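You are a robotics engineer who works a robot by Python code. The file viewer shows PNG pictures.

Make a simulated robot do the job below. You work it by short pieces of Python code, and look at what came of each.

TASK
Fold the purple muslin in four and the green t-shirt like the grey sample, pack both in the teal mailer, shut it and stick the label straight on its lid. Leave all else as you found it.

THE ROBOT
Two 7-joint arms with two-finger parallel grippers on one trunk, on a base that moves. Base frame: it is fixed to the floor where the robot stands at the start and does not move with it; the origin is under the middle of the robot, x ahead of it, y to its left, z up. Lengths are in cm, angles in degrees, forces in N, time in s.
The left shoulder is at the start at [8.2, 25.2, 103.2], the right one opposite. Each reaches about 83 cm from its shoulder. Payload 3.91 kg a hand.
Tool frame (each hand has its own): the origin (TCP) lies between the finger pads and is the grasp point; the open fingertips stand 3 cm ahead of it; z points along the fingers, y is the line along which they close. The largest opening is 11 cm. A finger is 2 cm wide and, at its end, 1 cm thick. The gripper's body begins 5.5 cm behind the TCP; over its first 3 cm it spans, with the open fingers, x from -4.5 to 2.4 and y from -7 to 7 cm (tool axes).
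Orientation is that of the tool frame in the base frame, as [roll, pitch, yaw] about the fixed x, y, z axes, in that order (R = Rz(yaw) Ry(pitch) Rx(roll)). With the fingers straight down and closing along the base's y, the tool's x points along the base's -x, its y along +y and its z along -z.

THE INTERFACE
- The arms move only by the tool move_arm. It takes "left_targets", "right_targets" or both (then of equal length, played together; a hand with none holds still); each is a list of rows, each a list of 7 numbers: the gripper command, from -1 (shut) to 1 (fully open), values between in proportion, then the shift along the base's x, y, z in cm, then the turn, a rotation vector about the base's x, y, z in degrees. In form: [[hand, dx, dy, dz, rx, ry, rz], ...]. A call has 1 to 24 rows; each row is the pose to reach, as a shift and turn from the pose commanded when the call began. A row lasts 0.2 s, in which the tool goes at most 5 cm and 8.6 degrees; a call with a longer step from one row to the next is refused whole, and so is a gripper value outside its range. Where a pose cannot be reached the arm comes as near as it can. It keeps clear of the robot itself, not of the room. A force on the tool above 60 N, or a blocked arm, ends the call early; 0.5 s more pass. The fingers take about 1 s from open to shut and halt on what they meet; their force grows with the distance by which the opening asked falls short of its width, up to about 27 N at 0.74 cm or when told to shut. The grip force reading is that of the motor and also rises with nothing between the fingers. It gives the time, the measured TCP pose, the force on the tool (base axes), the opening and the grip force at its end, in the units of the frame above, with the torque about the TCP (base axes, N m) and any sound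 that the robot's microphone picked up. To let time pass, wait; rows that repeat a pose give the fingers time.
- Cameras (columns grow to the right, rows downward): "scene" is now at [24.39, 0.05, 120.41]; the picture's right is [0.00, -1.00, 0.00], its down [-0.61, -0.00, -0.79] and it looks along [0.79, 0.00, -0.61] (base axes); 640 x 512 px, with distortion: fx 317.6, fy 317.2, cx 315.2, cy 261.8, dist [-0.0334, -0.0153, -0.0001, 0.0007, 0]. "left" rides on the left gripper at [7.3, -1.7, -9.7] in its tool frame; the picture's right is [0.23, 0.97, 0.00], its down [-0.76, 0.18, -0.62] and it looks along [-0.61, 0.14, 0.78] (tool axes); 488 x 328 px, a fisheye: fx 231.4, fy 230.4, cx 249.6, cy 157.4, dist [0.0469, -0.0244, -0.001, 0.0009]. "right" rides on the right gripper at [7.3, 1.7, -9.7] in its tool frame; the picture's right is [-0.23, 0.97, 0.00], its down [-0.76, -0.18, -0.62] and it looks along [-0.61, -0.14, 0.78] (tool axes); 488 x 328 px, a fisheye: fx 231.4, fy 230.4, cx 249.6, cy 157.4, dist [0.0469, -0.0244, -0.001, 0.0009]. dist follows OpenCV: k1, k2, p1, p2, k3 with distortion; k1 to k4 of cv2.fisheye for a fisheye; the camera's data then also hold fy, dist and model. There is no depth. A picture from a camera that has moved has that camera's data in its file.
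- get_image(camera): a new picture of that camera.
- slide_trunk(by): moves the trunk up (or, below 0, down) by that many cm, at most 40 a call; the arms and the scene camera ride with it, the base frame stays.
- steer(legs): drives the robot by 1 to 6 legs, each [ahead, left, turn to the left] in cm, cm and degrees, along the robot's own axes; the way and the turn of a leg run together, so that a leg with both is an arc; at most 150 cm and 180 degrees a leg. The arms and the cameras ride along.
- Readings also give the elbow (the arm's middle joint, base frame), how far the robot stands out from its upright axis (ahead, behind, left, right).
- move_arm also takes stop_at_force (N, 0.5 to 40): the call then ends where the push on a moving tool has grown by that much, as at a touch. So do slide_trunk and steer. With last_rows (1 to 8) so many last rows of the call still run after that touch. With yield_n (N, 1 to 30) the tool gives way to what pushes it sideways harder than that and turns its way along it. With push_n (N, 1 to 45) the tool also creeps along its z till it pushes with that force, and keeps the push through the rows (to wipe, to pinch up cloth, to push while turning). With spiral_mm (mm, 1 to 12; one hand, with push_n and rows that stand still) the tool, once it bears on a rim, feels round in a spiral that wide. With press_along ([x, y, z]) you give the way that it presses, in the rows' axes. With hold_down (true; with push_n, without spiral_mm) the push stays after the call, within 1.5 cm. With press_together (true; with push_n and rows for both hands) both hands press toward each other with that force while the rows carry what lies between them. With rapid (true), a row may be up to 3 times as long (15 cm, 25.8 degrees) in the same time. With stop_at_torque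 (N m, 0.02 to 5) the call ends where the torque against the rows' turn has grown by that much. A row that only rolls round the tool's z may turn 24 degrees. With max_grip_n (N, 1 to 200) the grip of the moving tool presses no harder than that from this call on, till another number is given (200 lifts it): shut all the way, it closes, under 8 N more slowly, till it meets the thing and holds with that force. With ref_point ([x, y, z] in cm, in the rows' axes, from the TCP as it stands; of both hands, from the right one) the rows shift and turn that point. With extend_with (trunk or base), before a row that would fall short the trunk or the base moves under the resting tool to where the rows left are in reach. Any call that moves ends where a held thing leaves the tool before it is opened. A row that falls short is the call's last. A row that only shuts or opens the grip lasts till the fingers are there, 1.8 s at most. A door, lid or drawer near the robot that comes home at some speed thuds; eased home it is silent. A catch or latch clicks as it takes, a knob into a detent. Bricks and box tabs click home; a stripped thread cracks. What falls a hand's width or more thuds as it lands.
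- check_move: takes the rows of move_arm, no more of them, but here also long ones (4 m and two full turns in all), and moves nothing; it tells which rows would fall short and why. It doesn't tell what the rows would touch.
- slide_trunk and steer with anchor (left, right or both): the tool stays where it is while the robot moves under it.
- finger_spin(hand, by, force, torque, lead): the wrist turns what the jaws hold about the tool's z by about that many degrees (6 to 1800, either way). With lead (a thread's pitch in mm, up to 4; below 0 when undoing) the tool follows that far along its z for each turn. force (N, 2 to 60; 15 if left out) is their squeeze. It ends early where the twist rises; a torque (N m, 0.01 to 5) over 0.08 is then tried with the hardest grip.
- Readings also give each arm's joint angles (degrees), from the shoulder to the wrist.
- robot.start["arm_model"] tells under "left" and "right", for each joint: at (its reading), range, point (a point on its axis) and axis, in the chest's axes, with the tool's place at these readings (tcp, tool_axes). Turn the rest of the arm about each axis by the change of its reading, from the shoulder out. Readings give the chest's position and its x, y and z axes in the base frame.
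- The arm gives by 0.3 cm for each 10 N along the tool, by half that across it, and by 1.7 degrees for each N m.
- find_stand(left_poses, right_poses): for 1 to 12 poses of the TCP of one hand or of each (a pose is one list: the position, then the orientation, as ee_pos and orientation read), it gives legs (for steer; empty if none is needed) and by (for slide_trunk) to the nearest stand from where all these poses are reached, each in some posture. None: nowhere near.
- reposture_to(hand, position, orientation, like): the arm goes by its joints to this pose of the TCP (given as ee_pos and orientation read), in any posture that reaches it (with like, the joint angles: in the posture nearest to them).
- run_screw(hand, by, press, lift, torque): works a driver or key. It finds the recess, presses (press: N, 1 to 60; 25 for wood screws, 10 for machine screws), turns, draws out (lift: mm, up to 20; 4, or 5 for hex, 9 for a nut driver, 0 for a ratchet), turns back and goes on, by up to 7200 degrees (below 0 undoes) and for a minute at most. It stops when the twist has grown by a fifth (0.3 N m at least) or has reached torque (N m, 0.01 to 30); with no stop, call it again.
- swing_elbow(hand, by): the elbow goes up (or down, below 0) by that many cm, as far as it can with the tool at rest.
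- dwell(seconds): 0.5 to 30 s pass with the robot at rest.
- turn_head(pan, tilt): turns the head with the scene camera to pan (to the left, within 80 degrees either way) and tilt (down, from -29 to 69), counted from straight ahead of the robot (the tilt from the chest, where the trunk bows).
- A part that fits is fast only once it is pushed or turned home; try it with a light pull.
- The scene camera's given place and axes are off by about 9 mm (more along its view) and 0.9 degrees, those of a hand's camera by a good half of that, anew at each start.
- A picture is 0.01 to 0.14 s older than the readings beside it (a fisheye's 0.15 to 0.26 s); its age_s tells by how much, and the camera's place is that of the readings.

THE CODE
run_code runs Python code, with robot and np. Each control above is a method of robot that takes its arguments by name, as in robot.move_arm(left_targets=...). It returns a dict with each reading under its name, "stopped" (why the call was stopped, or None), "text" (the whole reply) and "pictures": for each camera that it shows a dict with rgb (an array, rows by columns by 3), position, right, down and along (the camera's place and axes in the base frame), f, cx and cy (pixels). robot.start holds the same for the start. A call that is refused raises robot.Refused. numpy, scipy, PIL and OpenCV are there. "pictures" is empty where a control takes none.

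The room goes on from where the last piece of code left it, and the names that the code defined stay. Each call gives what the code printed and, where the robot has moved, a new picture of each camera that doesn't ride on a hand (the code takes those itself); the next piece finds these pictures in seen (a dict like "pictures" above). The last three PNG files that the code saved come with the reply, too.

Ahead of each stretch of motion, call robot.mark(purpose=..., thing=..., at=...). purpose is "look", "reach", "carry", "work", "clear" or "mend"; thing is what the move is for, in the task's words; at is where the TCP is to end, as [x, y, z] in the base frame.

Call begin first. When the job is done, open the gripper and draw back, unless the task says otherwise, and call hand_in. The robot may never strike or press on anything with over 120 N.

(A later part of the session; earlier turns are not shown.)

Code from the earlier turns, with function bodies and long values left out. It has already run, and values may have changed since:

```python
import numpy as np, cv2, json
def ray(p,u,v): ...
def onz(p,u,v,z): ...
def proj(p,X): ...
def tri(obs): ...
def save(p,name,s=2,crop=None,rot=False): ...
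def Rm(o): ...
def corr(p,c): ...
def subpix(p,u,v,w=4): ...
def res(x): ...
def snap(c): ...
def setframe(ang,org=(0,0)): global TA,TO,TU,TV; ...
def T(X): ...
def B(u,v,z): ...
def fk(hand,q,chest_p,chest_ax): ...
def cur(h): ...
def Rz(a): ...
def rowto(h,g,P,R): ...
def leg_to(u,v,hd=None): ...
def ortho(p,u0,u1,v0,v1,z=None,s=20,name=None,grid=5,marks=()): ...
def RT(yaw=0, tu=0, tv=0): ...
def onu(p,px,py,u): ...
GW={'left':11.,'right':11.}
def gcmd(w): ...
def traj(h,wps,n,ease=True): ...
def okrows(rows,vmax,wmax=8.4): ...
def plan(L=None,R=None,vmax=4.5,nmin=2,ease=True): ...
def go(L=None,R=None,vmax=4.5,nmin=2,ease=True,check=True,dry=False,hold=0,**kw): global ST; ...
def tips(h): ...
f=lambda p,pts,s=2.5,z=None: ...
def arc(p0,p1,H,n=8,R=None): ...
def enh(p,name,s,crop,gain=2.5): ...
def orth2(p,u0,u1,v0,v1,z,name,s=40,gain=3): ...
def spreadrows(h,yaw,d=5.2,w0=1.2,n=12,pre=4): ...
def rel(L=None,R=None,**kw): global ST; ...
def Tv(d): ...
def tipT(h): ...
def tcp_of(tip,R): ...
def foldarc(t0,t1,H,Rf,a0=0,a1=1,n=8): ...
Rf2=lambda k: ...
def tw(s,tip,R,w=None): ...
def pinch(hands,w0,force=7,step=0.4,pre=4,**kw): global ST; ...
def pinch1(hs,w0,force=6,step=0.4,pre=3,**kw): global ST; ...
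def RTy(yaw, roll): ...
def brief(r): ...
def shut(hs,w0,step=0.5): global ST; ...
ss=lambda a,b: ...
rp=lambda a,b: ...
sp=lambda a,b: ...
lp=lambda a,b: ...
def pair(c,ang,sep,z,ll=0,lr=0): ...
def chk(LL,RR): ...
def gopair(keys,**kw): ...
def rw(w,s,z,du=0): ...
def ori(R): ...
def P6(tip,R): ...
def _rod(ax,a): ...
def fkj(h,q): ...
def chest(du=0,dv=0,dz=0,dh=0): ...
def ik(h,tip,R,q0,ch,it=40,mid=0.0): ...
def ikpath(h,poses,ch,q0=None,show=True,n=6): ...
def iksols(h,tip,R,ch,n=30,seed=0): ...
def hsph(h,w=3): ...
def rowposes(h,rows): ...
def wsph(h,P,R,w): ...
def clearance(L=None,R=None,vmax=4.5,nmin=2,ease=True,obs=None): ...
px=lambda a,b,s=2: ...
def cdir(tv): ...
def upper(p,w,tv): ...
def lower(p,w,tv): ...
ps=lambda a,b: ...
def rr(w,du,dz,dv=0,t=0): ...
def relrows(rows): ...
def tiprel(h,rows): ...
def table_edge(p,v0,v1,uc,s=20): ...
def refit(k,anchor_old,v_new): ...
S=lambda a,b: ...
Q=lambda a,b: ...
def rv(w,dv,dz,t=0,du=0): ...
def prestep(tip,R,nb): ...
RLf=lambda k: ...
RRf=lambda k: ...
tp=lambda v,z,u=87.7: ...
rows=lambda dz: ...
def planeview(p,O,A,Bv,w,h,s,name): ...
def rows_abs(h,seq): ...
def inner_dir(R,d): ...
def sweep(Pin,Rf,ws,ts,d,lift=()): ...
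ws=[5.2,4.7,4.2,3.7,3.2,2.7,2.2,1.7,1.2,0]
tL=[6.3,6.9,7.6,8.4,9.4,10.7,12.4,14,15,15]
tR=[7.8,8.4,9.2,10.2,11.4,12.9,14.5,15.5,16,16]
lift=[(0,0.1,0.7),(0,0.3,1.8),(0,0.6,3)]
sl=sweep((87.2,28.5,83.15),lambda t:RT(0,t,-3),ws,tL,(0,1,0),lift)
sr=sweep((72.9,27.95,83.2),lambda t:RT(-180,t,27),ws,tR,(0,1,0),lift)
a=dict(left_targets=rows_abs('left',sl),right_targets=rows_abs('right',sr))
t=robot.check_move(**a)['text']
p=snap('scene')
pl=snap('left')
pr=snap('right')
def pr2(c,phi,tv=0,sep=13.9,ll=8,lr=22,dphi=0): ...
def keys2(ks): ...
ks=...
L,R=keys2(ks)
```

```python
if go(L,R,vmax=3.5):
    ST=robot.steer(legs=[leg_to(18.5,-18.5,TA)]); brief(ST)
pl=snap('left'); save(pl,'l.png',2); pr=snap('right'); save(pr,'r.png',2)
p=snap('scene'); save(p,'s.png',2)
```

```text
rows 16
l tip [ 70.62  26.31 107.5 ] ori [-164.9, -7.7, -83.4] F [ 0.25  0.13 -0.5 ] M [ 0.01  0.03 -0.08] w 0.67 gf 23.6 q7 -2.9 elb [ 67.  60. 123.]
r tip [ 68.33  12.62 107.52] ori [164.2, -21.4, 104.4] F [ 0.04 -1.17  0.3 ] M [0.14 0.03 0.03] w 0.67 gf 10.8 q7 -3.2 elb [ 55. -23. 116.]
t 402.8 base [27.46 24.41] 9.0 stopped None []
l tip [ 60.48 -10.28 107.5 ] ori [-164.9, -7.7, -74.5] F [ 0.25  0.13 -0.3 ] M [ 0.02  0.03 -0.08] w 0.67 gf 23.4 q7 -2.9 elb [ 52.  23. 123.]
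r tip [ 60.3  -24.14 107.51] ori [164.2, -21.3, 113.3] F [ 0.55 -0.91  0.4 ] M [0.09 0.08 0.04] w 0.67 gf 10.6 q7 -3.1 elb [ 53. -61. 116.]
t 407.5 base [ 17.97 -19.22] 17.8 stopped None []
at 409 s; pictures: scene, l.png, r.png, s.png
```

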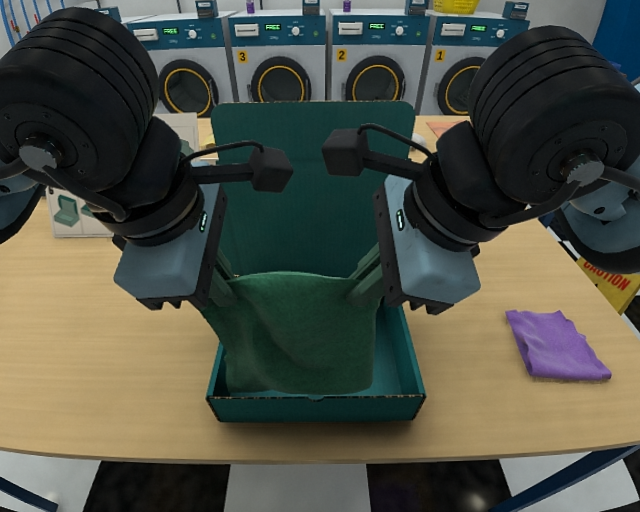

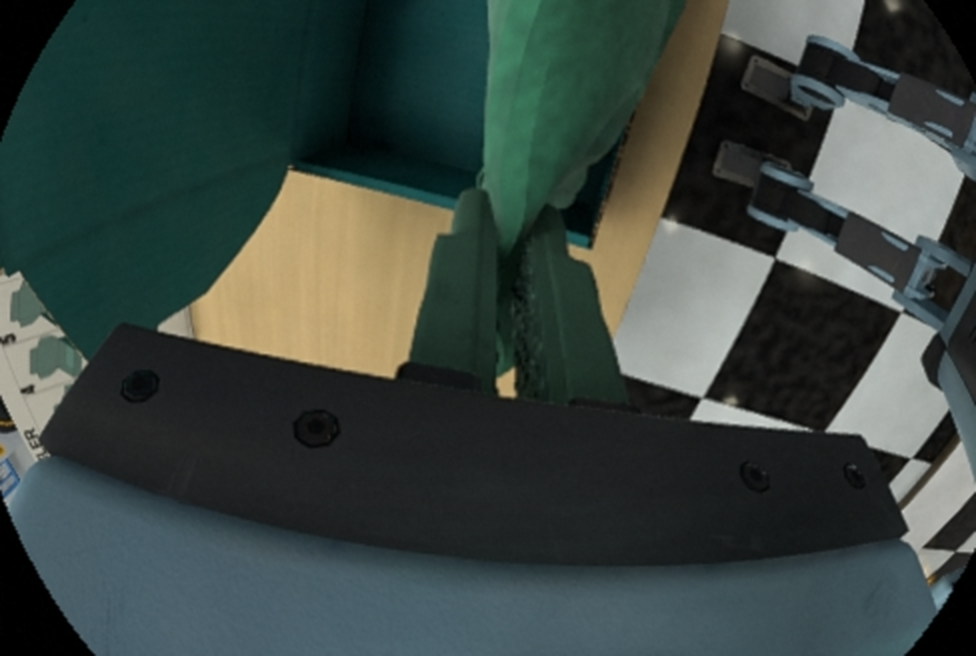

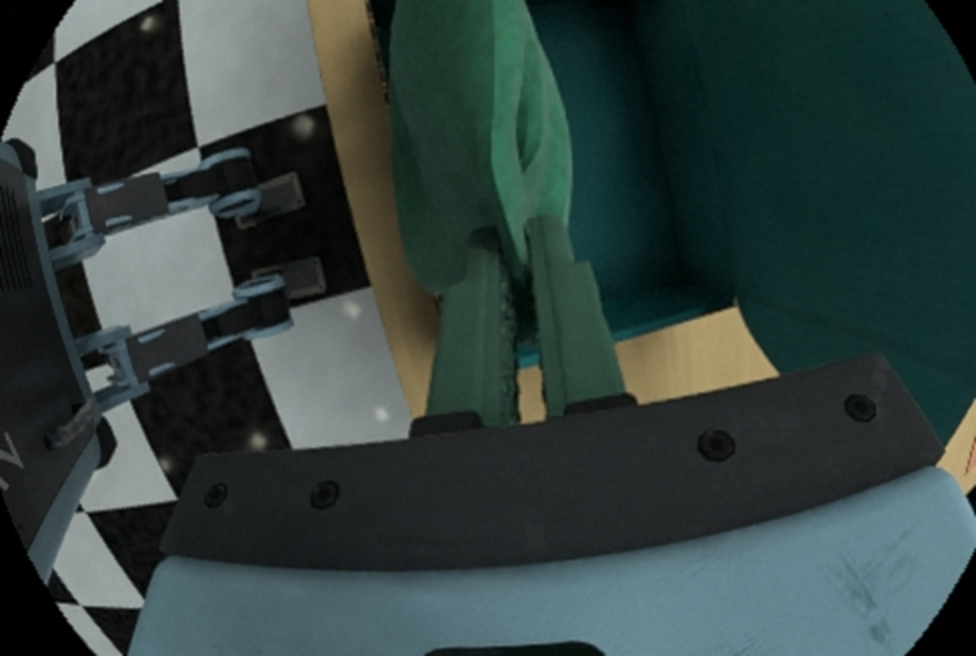

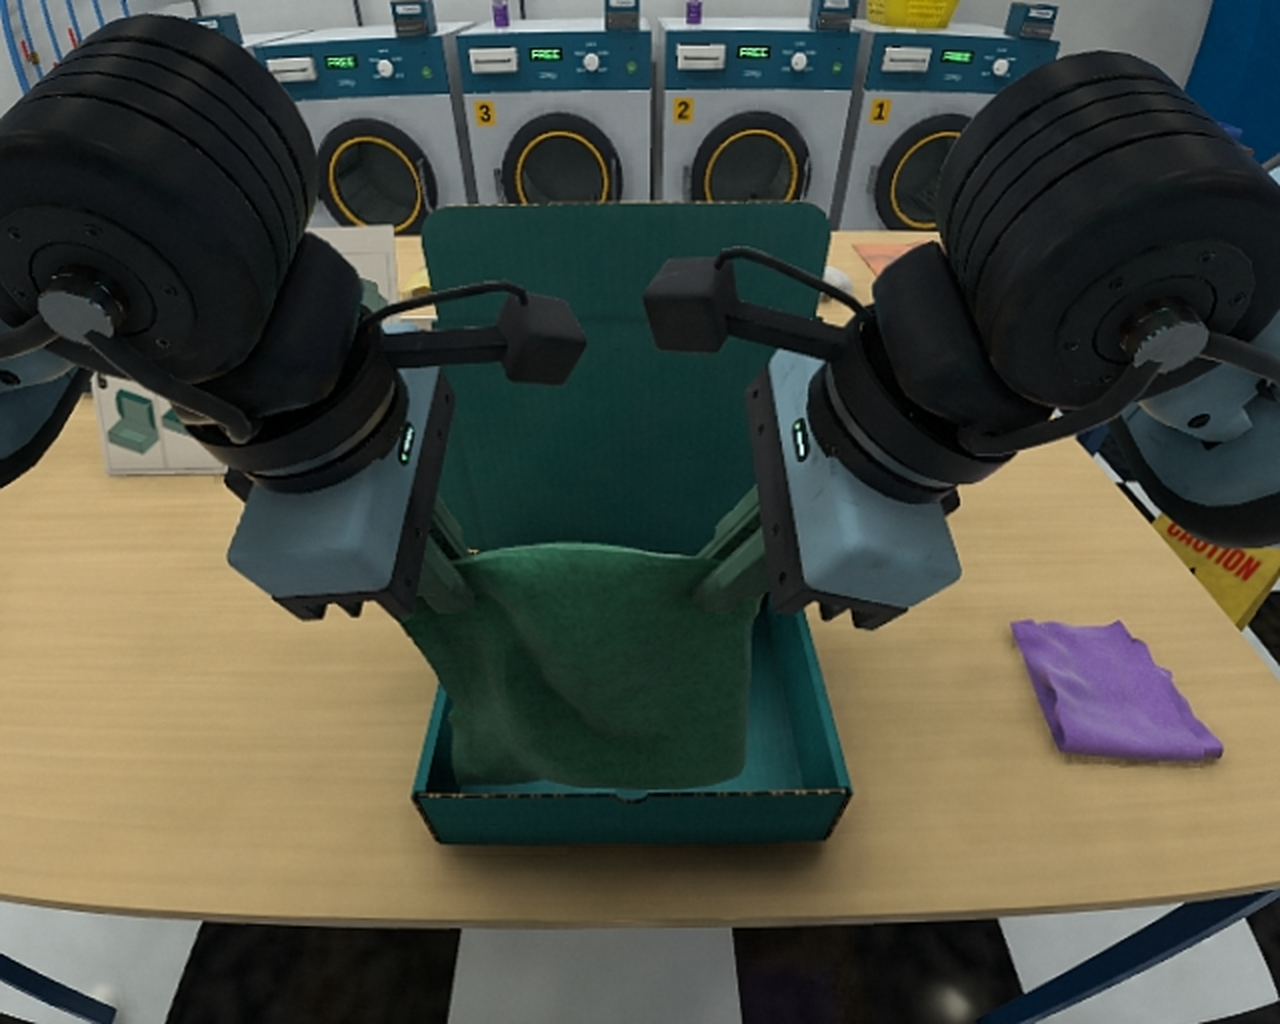

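```python
print('bottom',f(p,[(438,842),(829,838)],2)); 
for z in(90.2,90.6): print('top',z,f(p,[(414,794),(851,789)],2,z=z),'L',f(pl,[(593,248),(290,167),(455,208)],2,z=z),'R',f(pr,[(738,305),(620,341),(522,366),(385,95),(370,10)],2,z=z))
print(table_edge(p,-55,15,51.5),f(pl,[(728,5),(617,340)],2),f(pr,[(306,3),(410,425)],2))
X,e=tri([(p,*px(414,794)),(pl,*px(593,248))]); print(T(X),e)
print('lid top',[onu(p,*px(*a),80).round(1) for a in((424,240),(450,205),(620,202),(805,202),(830,230),(620,318))])
print('packet bottom',[onu(p,*px(*a),60.5).round(1) for a in((458,783),(740,775),(620,785),(405,622))])
```

```text
bottom [array([56.91, -4.53, 82.  ]), array([ 57.14, -34.62,  82.  ])]
top 90.2 [array([56.98, -4.68, 90.2 ]), array([ 57.25, -34.42,  90.2 ])] L [array([56.42, -4.67, 90.2 ]), array([80.05, -4.66, 90.2 ]), array([66.25, -4.66, 90.2 ])] R [array([ 80.91, -35.23,  90.2 ]), array([ 69.68, -35.22,  90.2 ]), array([ 61.89, -34.99,  90.2 ]), array([ 57.07, -14.33,  90.2 ]), array([57.29, -8.  , 90.2 ])]
top 90.6 [array([56.8 , -4.82, 90.6 ]), array([ 57.06, -34.28,  90.6 ])] L [array([56.45, -4.8 , 90.6 ]), array([79.77, -4.79, 90.6 ]), array([66.15, -4.79, 90.6 ])] R [array([ 80.61, -35.06,  90.6 ]), array([ 69.52, -35.06,  90.6 ]), array([ 61.83, -34.83,  90.6 ]), array([ 57.07, -14.43,  90.6 ]), array([57.3 , -8.19, 90.6 ])]
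(array([ 0.05, 50.6 ]), np.int64(9), 16) [array([ 51.34, -24.63,  82.  ]), array([50.89,  5.98, 82.  ])] [array([51.93, -1.91, 82.  ]), array([ 51.49, -41.22,  82.  ])]
[56.5  -5.05 91.28] [0.02, 0.02]
lid top [array([ 80. ,  -6.3, 118.8]), array([ 80. ,  -8.4, 120.9]), array([ 80., -19., 121.]), array([ 80. , -30.4, 120.9]), array([ 80. , -32.3, 119.3]), array([ 80. , -18.9, 113.4])]
packet bottom [array([60.5, -5.9, 84.4]), array([ 60.5, -27.7,  85.7]), array([ 60.5, -18.5,  84.1]), array([ 60.5,  -6.8, 104.4])]
at 409 s; pictures: none, as the robot has not moved
```

```python
OBS={'front':((56.5,-34.8,82),(57.2,-4.6,90.6)),'wl':((56.5,-5.6,82),(80.3,-4.6,90.6)),'wr':((56.5,-34.8,82),(80.3,-33.7,90.6)),'lid':((79.6,-40,82),(81,2,121))}
kw=dict(ll=11,lr=19,sep=13.8)
ks=[(0.4,(69,-19.5,106.5),90,dict(tv=22,**kw)),(0.75,(74.3,-19.9,101.5),90,dict(tv=30,**kw)),(1,(75.2,-19.9,96.3),90,dict(tv=32,**kw))]
L,R=keys2(ks); clearance(L,R)
go(L,R,vmax=2.5,nmin=10)
pl=snap('left'); save(pl,'l.png',2); pr=snap('right'); save(pr,'r.png',2)
p=snap('scene'); save(p,'s.png',5,(200,240,440,430))
```

```text
n 7 hand-hand [1. 1. 1. 1. 1. 1. 1.] {('lid', 'l'): (2.9, 6), ('lid', 'r'): (2.5, 6)}
rows 13
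l tip [ 75.16 -13.1   96.28] ori [-147.6, -9.2, -78.1] F [ 0.03 -0.22 -0.2 ] M [ 0.05  0.06 -0.02] w 0.67 gf 23.7 q7 -10.8 elb [ 54.  20. 115.]
r tip [ 75.14 -26.89  96.34] ori [146.5, -16.1, 118.4] F [ 0.93 -1.03  0.6 ] M [0.11 0.18 0.12] w 0.67 gf 11.0 q7 -22.2 elb [ 52. -62. 109.]
t 411.6 base [ 17.96 -19.24] 17.8 stopped None []
at 412 s; pictures: scene, l.png, r.png, s.png
```

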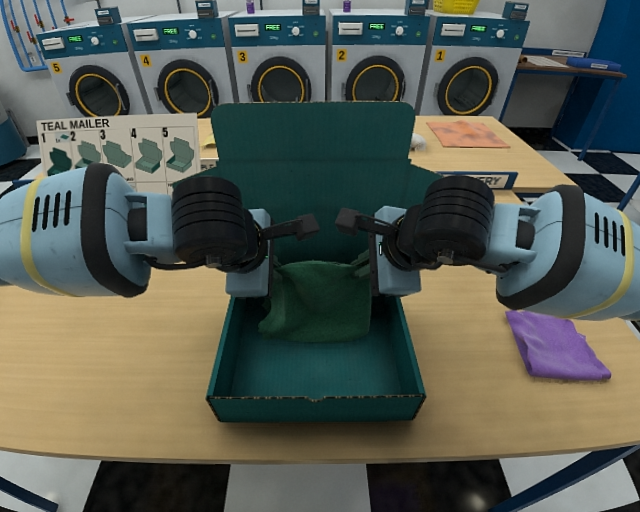

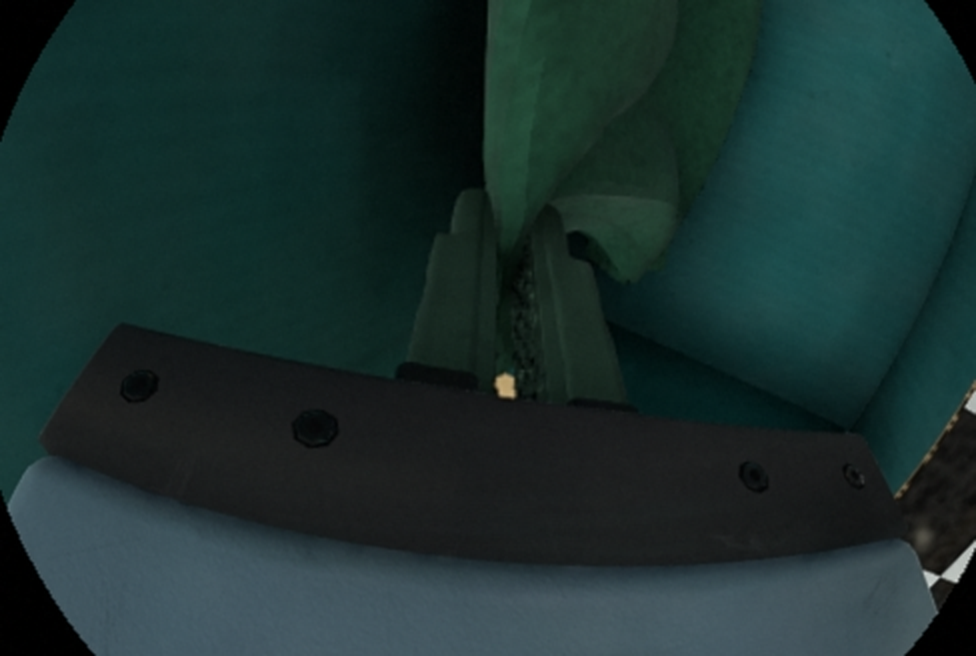

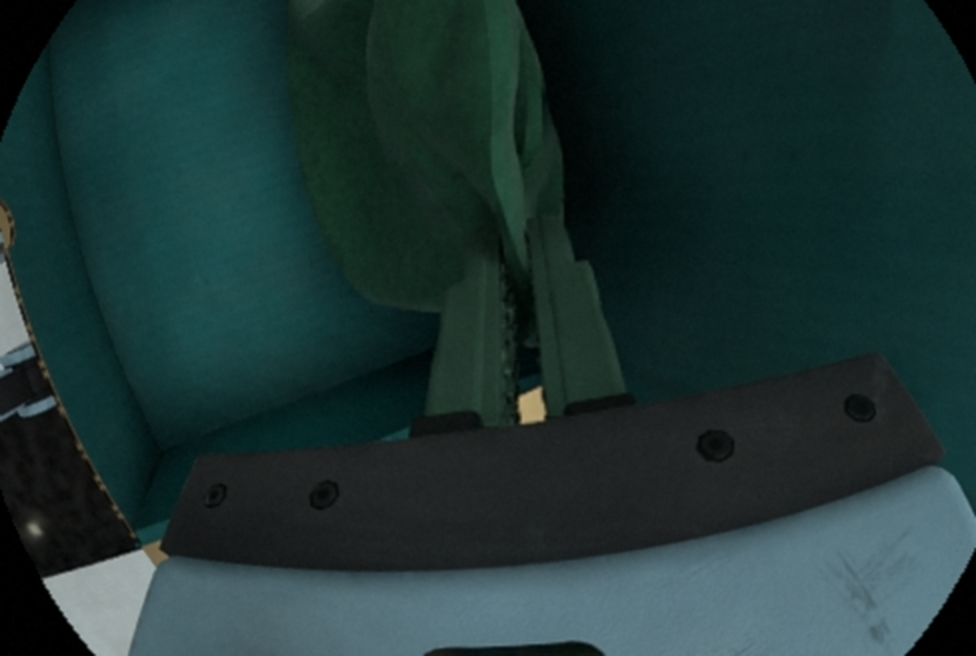

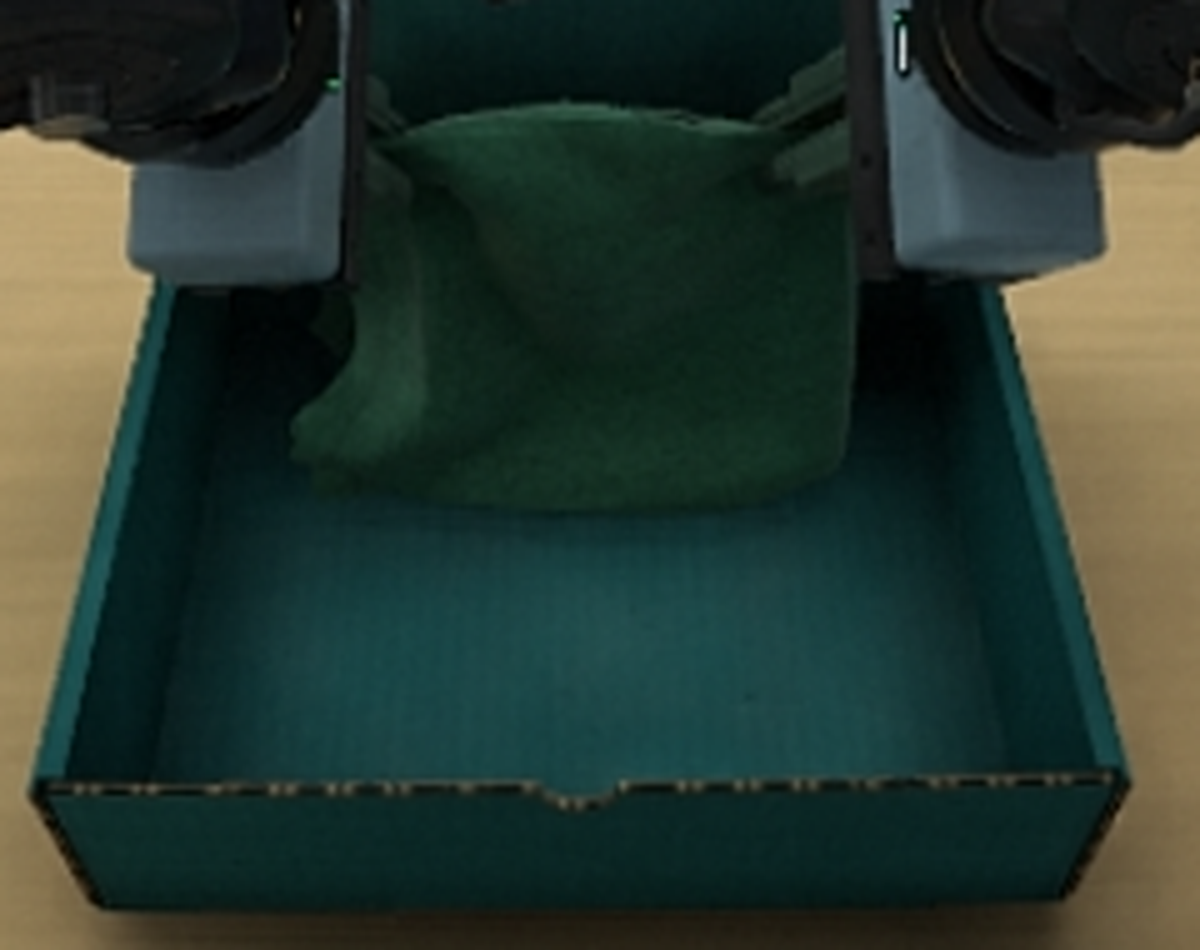

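```python
S=lambda a,b:(200+(a-2.5)/5,240+(b-2.5)/5)
X,e=tri([(p,*S(835,465)),(pr,*px(372,300))]); print(T(X),e)
X,e=tri([(p,*S(297,435)),(pl,*px(630,283))]); print(T(X),e)
for z in(82.6,84,85.5): print(z,T(onz(p,*S(600,512),z)),f(pr,[(290,50),(300,170)],2,z=z),f(pl,[(762,15),(720,160)],2,z=z))
print('floor', f(pr,[(160,450),(430,350),(52,50)],2,z=82.4),f(pl,[(850,430),(610,325)],2,z=82.4))
```

```text
[ 72.33 -29.38  83.24] [0.44, 0.44]
[72.43 -9.16 84.98] [0.05, 0.05]
82.6 [ 70.68 -20.22  82.6 ] [array([ 71.49, -15.08,  82.6 ]), array([ 70.58, -21.84,  82.6 ])] [array([ 70.35, -24.59,  82.6 ]), array([ 70.35, -16.48,  82.6 ])]
84 [ 69.76 -20.21  84.  ] [array([ 71.34, -15.57,  84.  ]), array([ 70.48, -21.97,  84.  ])] [array([ 70.3 , -24.15,  84.  ]), array([ 70.3, -16.5,  84. ])]
85.5 [ 68.77 -20.2   85.5 ] [array([ 71.18, -16.1 ,  85.5 ]), array([ 70.36, -22.11,  85.5 ])] [array([ 70.25, -23.69,  85.5 ]), array([ 70.25, -16.51,  85.5 ])]
floor [array([ 57.34, -34.05,  82.4 ]), array([ 75.01, -34.17,  82.4 ]), array([ 57.83, -10.21,  82.4 ])] [array([56.86, -5.55, 82.4 ]), array([73.03, -5.3 , 82.4 ])]
at 412 s; pictures: none, as the robot has not moved
```

```python
ks=[(0.35,(69.5,-20.0,96),90,dict(tv=32,**kw)),(0.7,(63.8,-20.1,93.3),90,dict(tv=30,**kw)),(1,(60.8,-20.2,89.6),90,dict(tv=25,**kw))]
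L,R=keys2(ks); clearance(L,R)
go(L,R,vmax=2.2,nmin=9)
pl=snap('left'); save(pl,'l.png',2); pr=snap('right'); save(pr,'r.png',2)
p=snap('scene'); save(p,'s.png',5,(200,260,440,450))
```

```text
n 6 hand-hand [1. 1. 1. 1. 1. 1.] {('front', 'l'): (1.3, 5), ('front', 'r'): (1.2, 5), ('wl', 'l'): (5.4, 5), ('wr', 'r'): (4.1, 5), ('lid', 'l'): (4.5, 0), ('lid', 'r'): (4.2, 0)}
rows 13
l tip [ 60.77 -13.25  89.62] ori [-154.3, -9.8, -76.9] F [ 0.22 -0.28 -0.2 ] M [ 0.05  0.04 -0.03] w 0.67 gf 23.5 q7 9.4 elb [ 53.  22. 111.]
r tip [ 60.89 -27.08  89.55] ori [153.7, -17.1, 115.9] F [ 0.8  -0.78  0.4 ] M [0.08 0.12 0.07] w 0.67 gf 10.9 q7 -3.5 elb [ 49. -65. 105.]
t 414.8 base [ 17.96 -19.24] 17.8 stopped None []
at 415 s; pictures: scene, l.png, r.png, s.png
```

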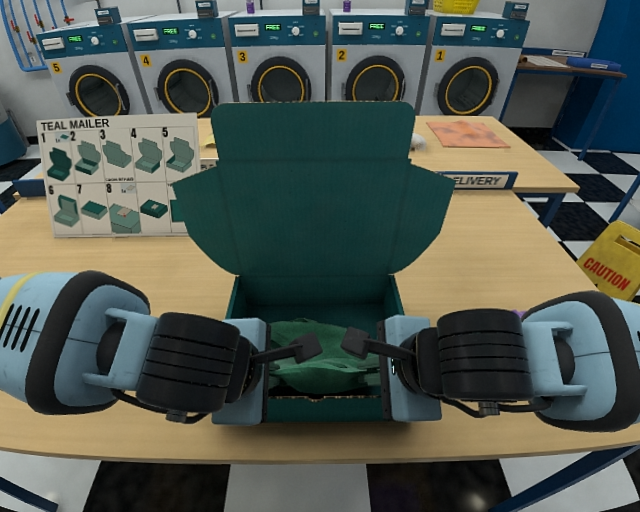

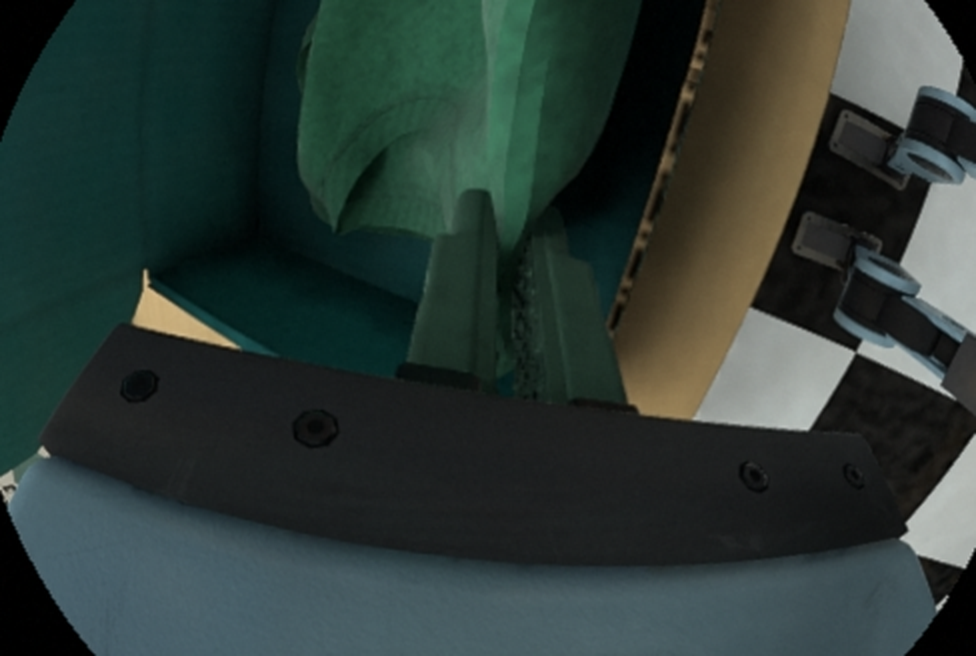

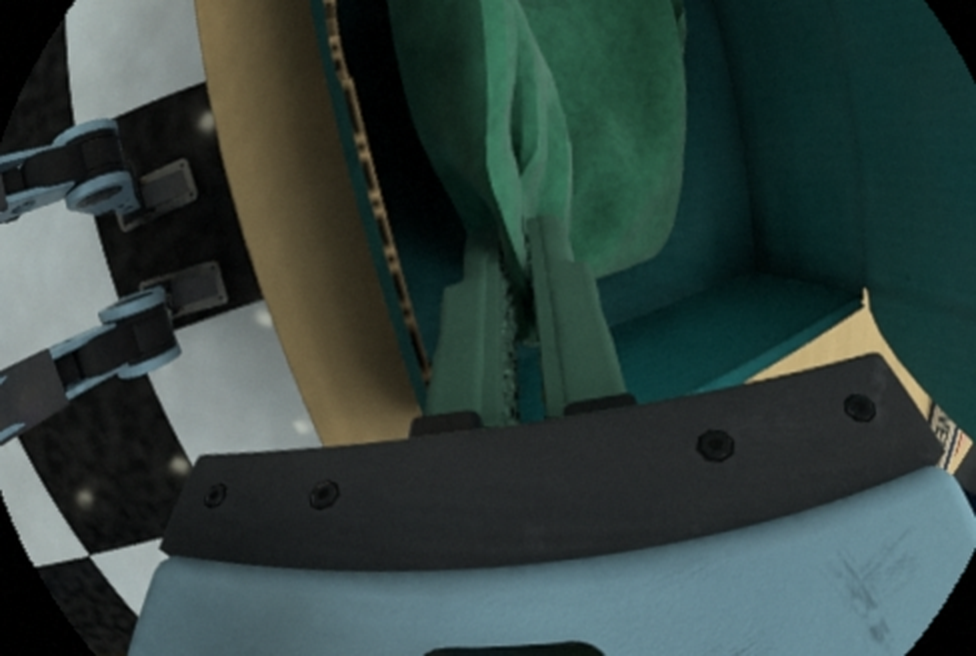

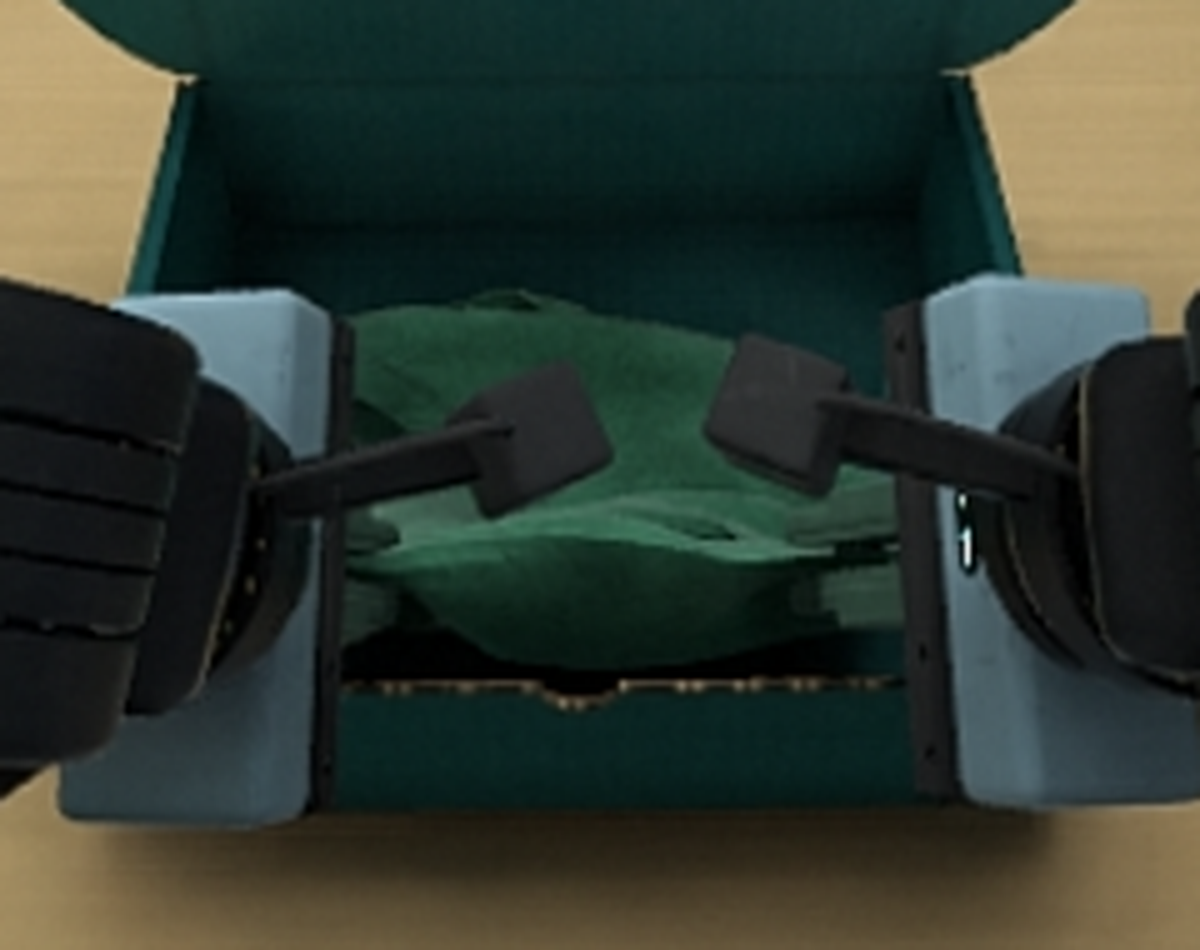

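```python
print(f(pl,[(335,234),(300,150),(320,10)],2,z=84.5),f(pr,[(660,255),(685,130),(680,10)],2,z=84.5))
kw=dict(ll=13,lr=17,sep=13.8)
ks=[(0.45,(63.2,-20.2,88.8),90,dict(tv=24,**kw)),(1,(64.6,-20.2,86.3),90,dict(tv=12,**kw))]
L,R=keys2(ks); clearance(L,R)
go(L,R,vmax=1.2,nmin=7)
pl=snap('left'); save(pl,'l.png',2); pr=snap('right'); save(pr,'r.png',2)
p=snap('scene'); save(p,'s.png',5,(200,260,440,450))
```

```text
[array([70.8 , -8.62, 84.5 ]), array([ 73.72, -12.35,  84.5 ]), array([ 73.73, -19.45,  84.5 ])] [array([ 70.09, -30.28,  84.5 ]), array([ 72.96, -24.37,  84.5 ]), array([ 74.4 , -17.97,  84.5 ])]
n 3 hand-hand [1. 1. 1.] {('front', 'l'): (1.7, 2), ('front', 'r'): (1.4, 2), ('wl', 'l'): (2.6, 2), ('wr', 'r'): (1.5, 2)}
rows 7
l tip [ 64.63 -13.33  86.32] ori [-168.0, -12.9, -74.8] F [0.19 0.25 0.4 ] M [-0.02 -0.04 -0.04] w 0.67 gf 23.4 q7 -6.9 elb [ 53.  22. 110.]
r tip [ 64.58 -27.12  86.31] ori [167.6, -16.6, 111.5] F [ 0.48 -0.79  0.6 ] M [0.09 0.03 0.03] w 0.67 gf 10.5 q7 -14.9 elb [ 50. -63. 105.]
t 416.6 base [ 17.96 -19.24] 17.8 stopped None []
at 419 s; pictures: scene, l.png, r.png, s.png
```

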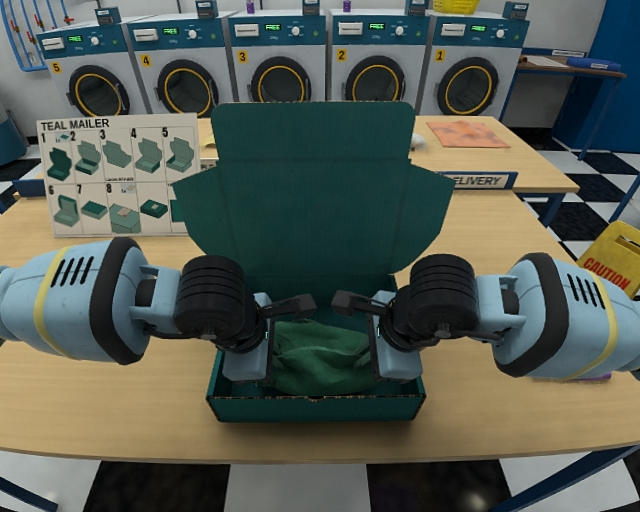

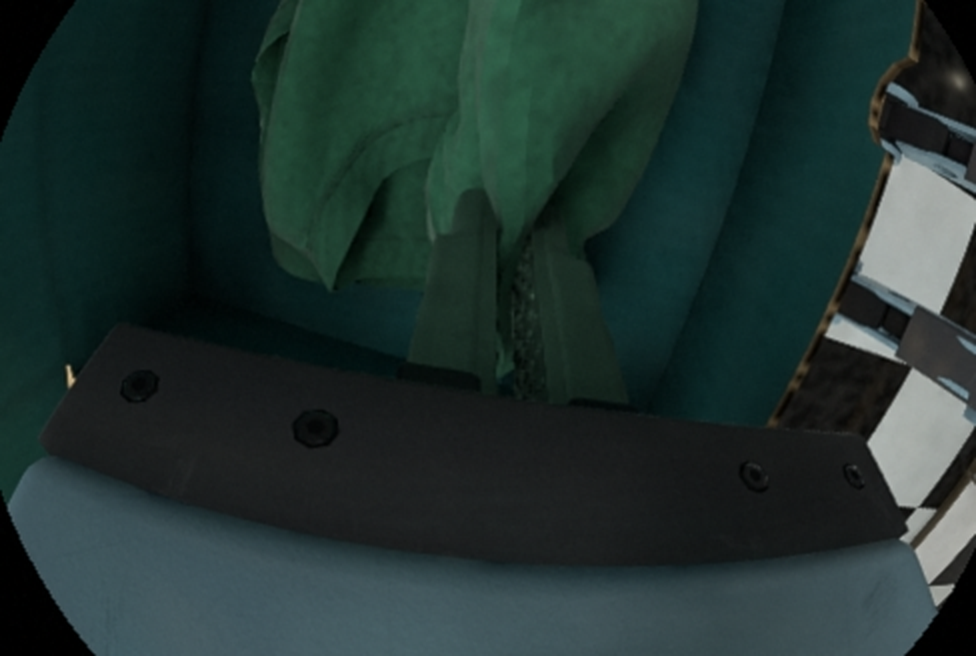

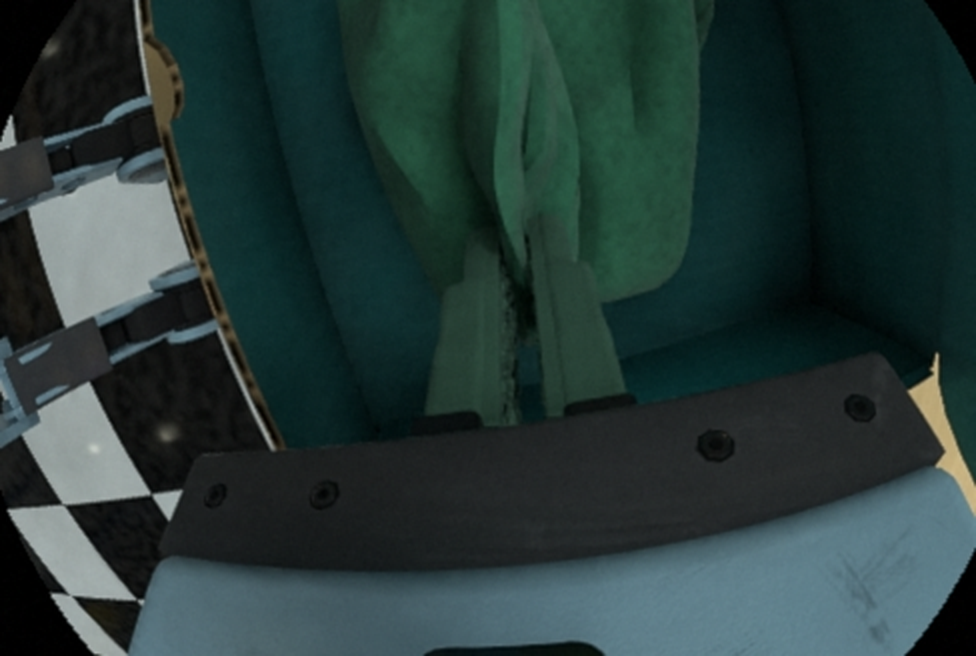

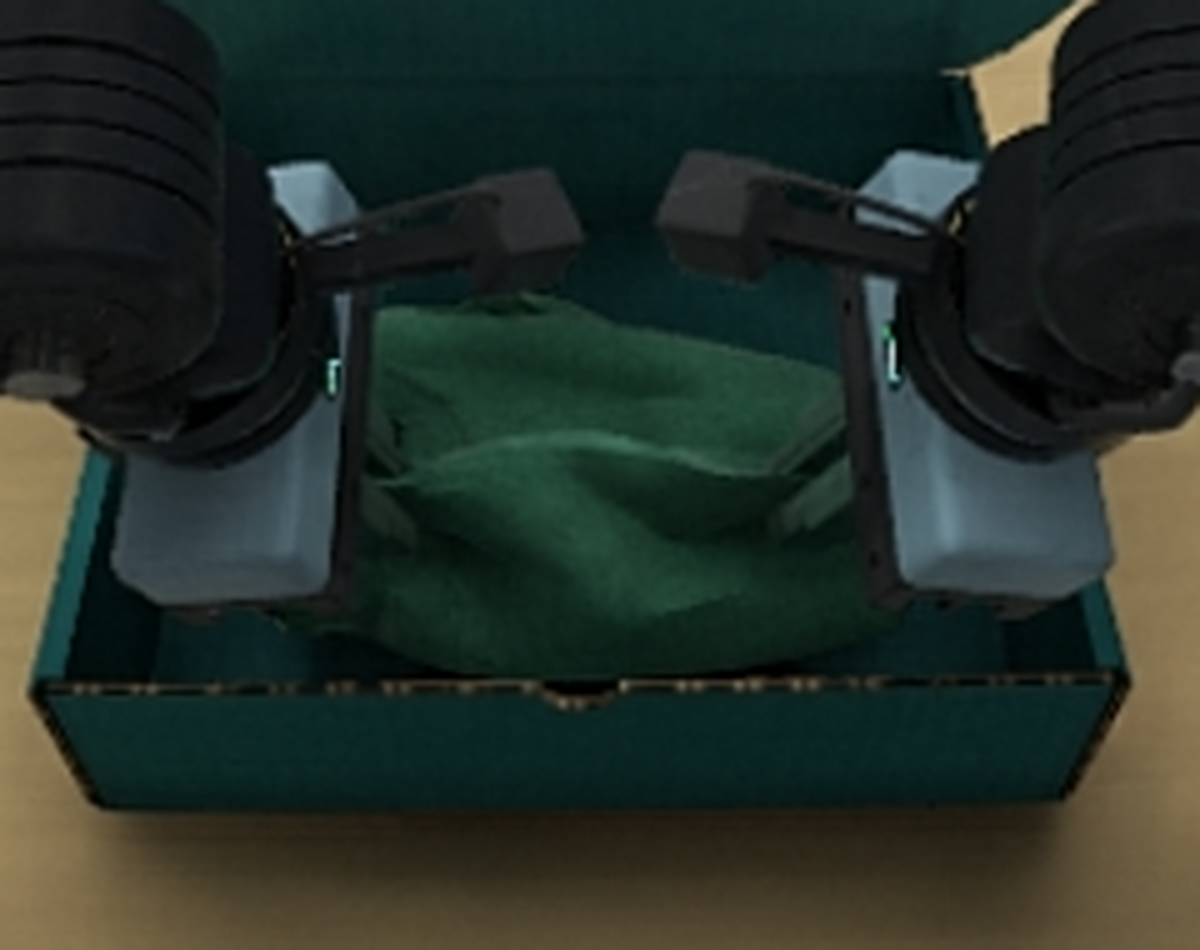

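```python
ks=[(0.3,(65.3,-20.2,91.5),90,dict(tv=18,**kw)),(0.62,(68.5,-20.2,97.5),90,dict(tv=24,**kw)),(0.82,(72,-20.2,98.8),90,dict(tv=28,**kw)),(1,(74.6,-20.2,97.3),90,dict(tv=30,**kw))]
L,R=keys2(ks); clearance(L,R)
robot.mark(purpose='mend',thing='green t-shirt',at=list(map(float,B(64,-13,89))))
go(L,R,vmax=2.2,nmin=10)
pl=snap('left'); save(pl,'l.png',2); pr=snap('right'); save(pr,'r.png',2)
p=snap('scene'); save(p,'s.png',5,(200,240,440,430))
```

```text
n 7 hand-hand [1. 1. 1. 1. 1. 1. 1.] {('front', 'l'): (2.9, 0), ('front', 'r'): (2.5, 0), ('wl', 'l'): (3.6, 0), ('wr', 'r'): (2.6, 0), ('lid', 'l'): (3.1, 6), ('lid', 'r'): (2.9, 6)}
rows 16
l tip [ 74.52 -13.29  97.31] ori [-149.2, -11.6, -78.7] F [-0.03 -0.1   0.1 ] M [ 0.03  0.07 -0.04] w 0.67 gf 23.3 q7 -12.0 elb [ 54.  21. 116.]
r tip [ 74.58 -27.07  97.28] ori [149.0, -14.6, 116.5] F [ 0.45 -0.88  0.1 ] M [0.09 0.1  0.08] w 0.67 gf 10.5 q7 -21.1 elb [ 52. -61. 110.]
t 422.9 base [ 17.96 -19.24] 17.8 stopped None []
at 423 s; pictures: scene, l.png, r.png, s.png
```

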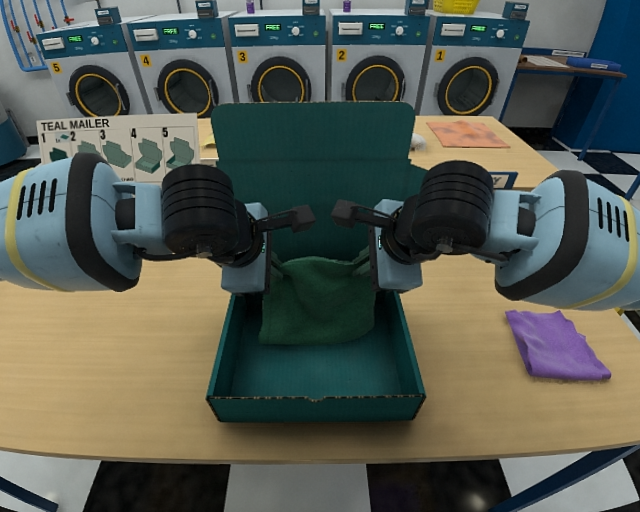

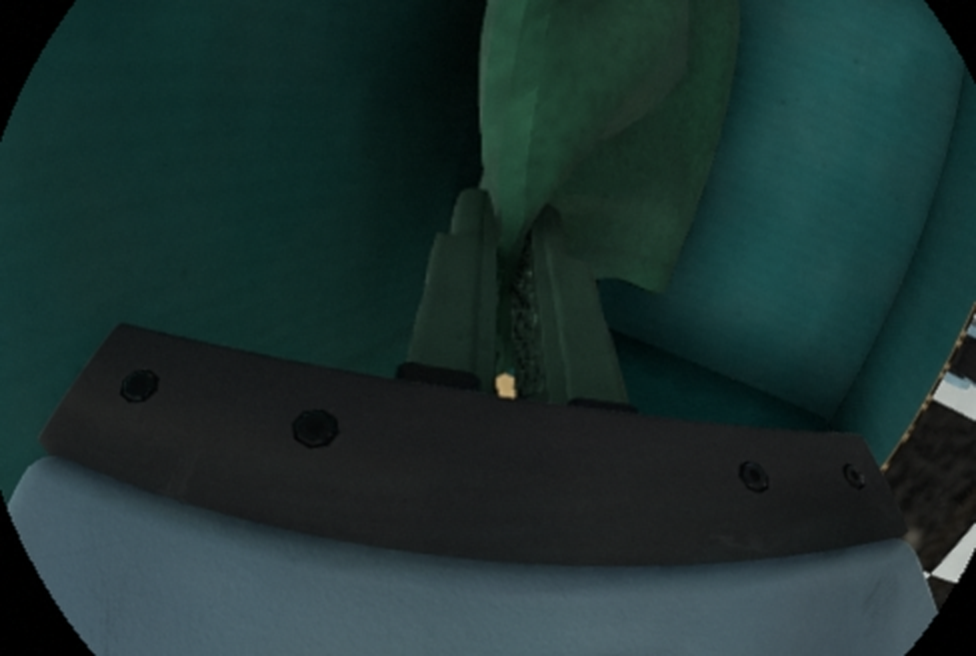

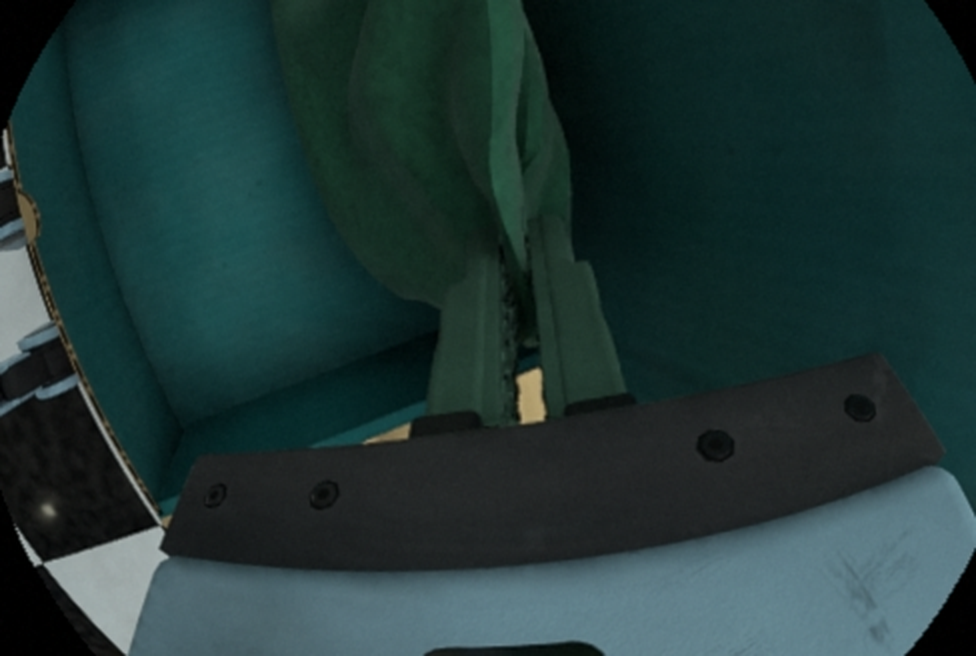

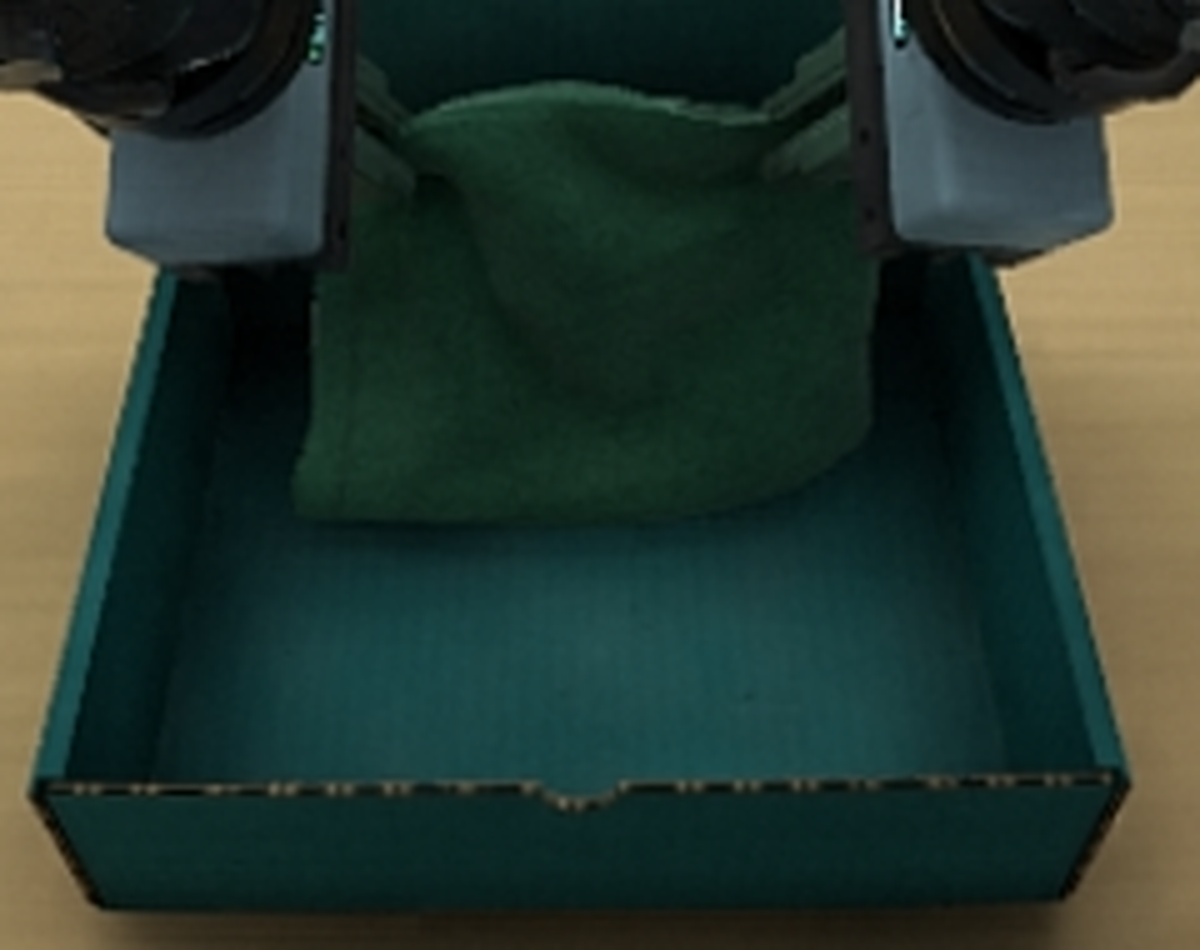

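```python
X,e=tri([(p,*S(297,515)),(pl,*px(660,293))]); print(T(X),e)
X,e=tri([(p,*S(865,440)),(pr,*px(405,297))]); print(T(X),e)
for z in(82.6,84): print(z,T(onz(p,*S(560,520),z)),f(pr,[(275,30),(310,170)],2,z=z),f(pl,[(738,15),(712,170)],2,z=z))
enh(pl,'l.png',5,(220,0,420,200),2.5)
```

```text
[69.94 -9.25 83.64] [0.11, 0.11]
[ 73.13 -30.54  83.76] [0.45, 0.45]
82.6 [ 70.36 -18.76  82.6 ] [array([ 70.09, -13.93,  82.6 ]), array([ 70.16, -22.45,  82.6 ])] [array([ 70.38, -25.37,  82.6 ]), array([ 69.5, -16.5,  82.6])]
84 [ 69.45 -18.79  84.  ] [array([ 70.01, -14.44,  84.  ]), array([ 70.07, -22.52,  84.  ])] [array([ 70.32, -24.9 ,  84.  ]), array([ 69.48, -16.49,  84.  ])]
at 423 s; pictures: l.png
```

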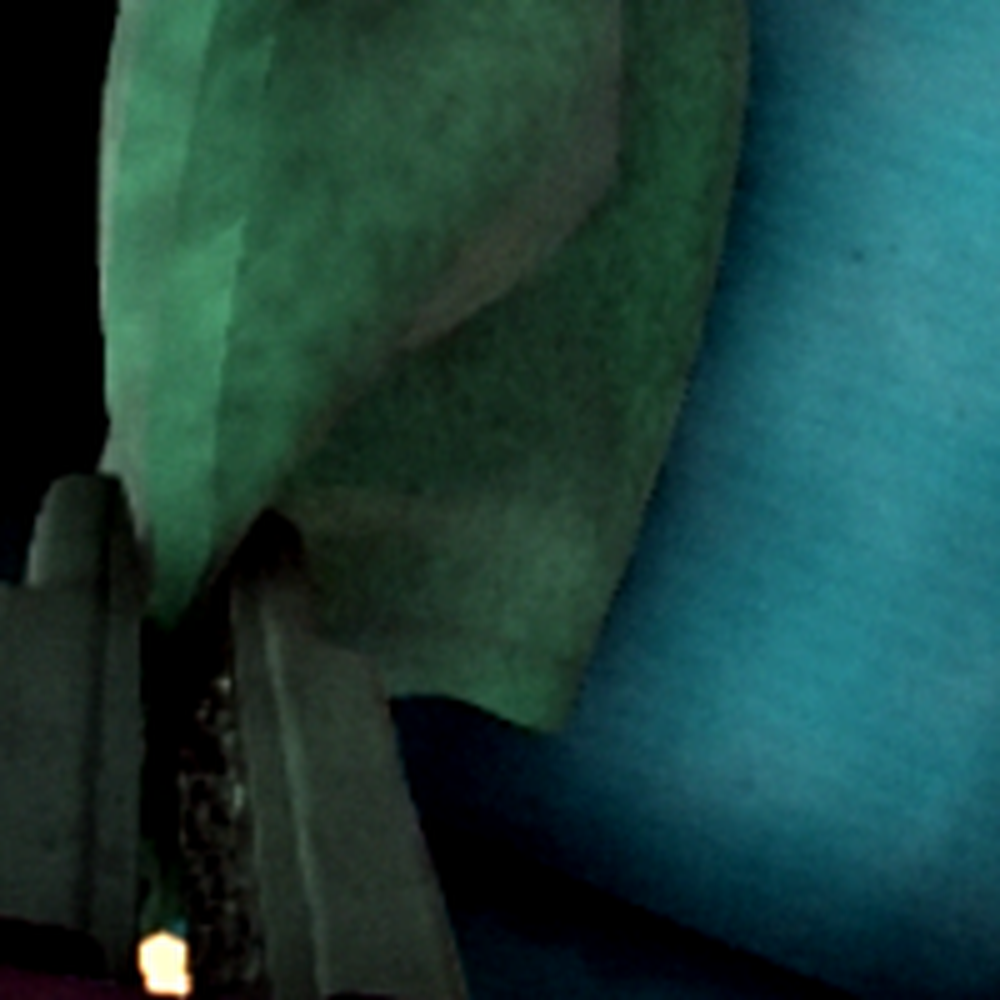

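```python
ks=[(0.5,(75,-20.2,100),90,dict(tv=38,**kw)),(1,(76.3,-20.2,100.3),90,dict(tv=48,**kw))]
L,R=keys2(ks); clearance(L,R)
go(L,R,vmax=2.2,nmin=5)
pl=snap('left'); save(pl,'l.png',2); pr=snap('right'); save(pr,'r.png',2)
p=snap('scene'); save(p,'s.png',5,(200,200,440,390))
```

```text
n 4 hand-hand [1. 1. 1. 1.] {('lid', 'l'): (2.6, 3), ('lid', 'r'): (2.6, 3)}
rows 5
l tip [ 76.35 -13.28 100.21] ori [-131.4, -8.4, -81.7] F [-0.09 -0.29 -0.1 ] M [0.03 0.07 0.  ] w 0.67 gf 23.6 q7 -3.8 elb [ 54.  22. 116.]
r tip [ 76.27 -27.08 100.38] ori [130.7, -11.5, 120.7] F [ 1.09 -1.19  0.7 ] M [0.07 0.22 0.18] w 0.67 gf 10.5 q7 -15.5 elb [ 51. -63. 110.]
t 424.6 base [ 17.96 -19.24] 17.8 stopped None []
at 425 s; pictures: scene, l.png, r.png, s.png
```

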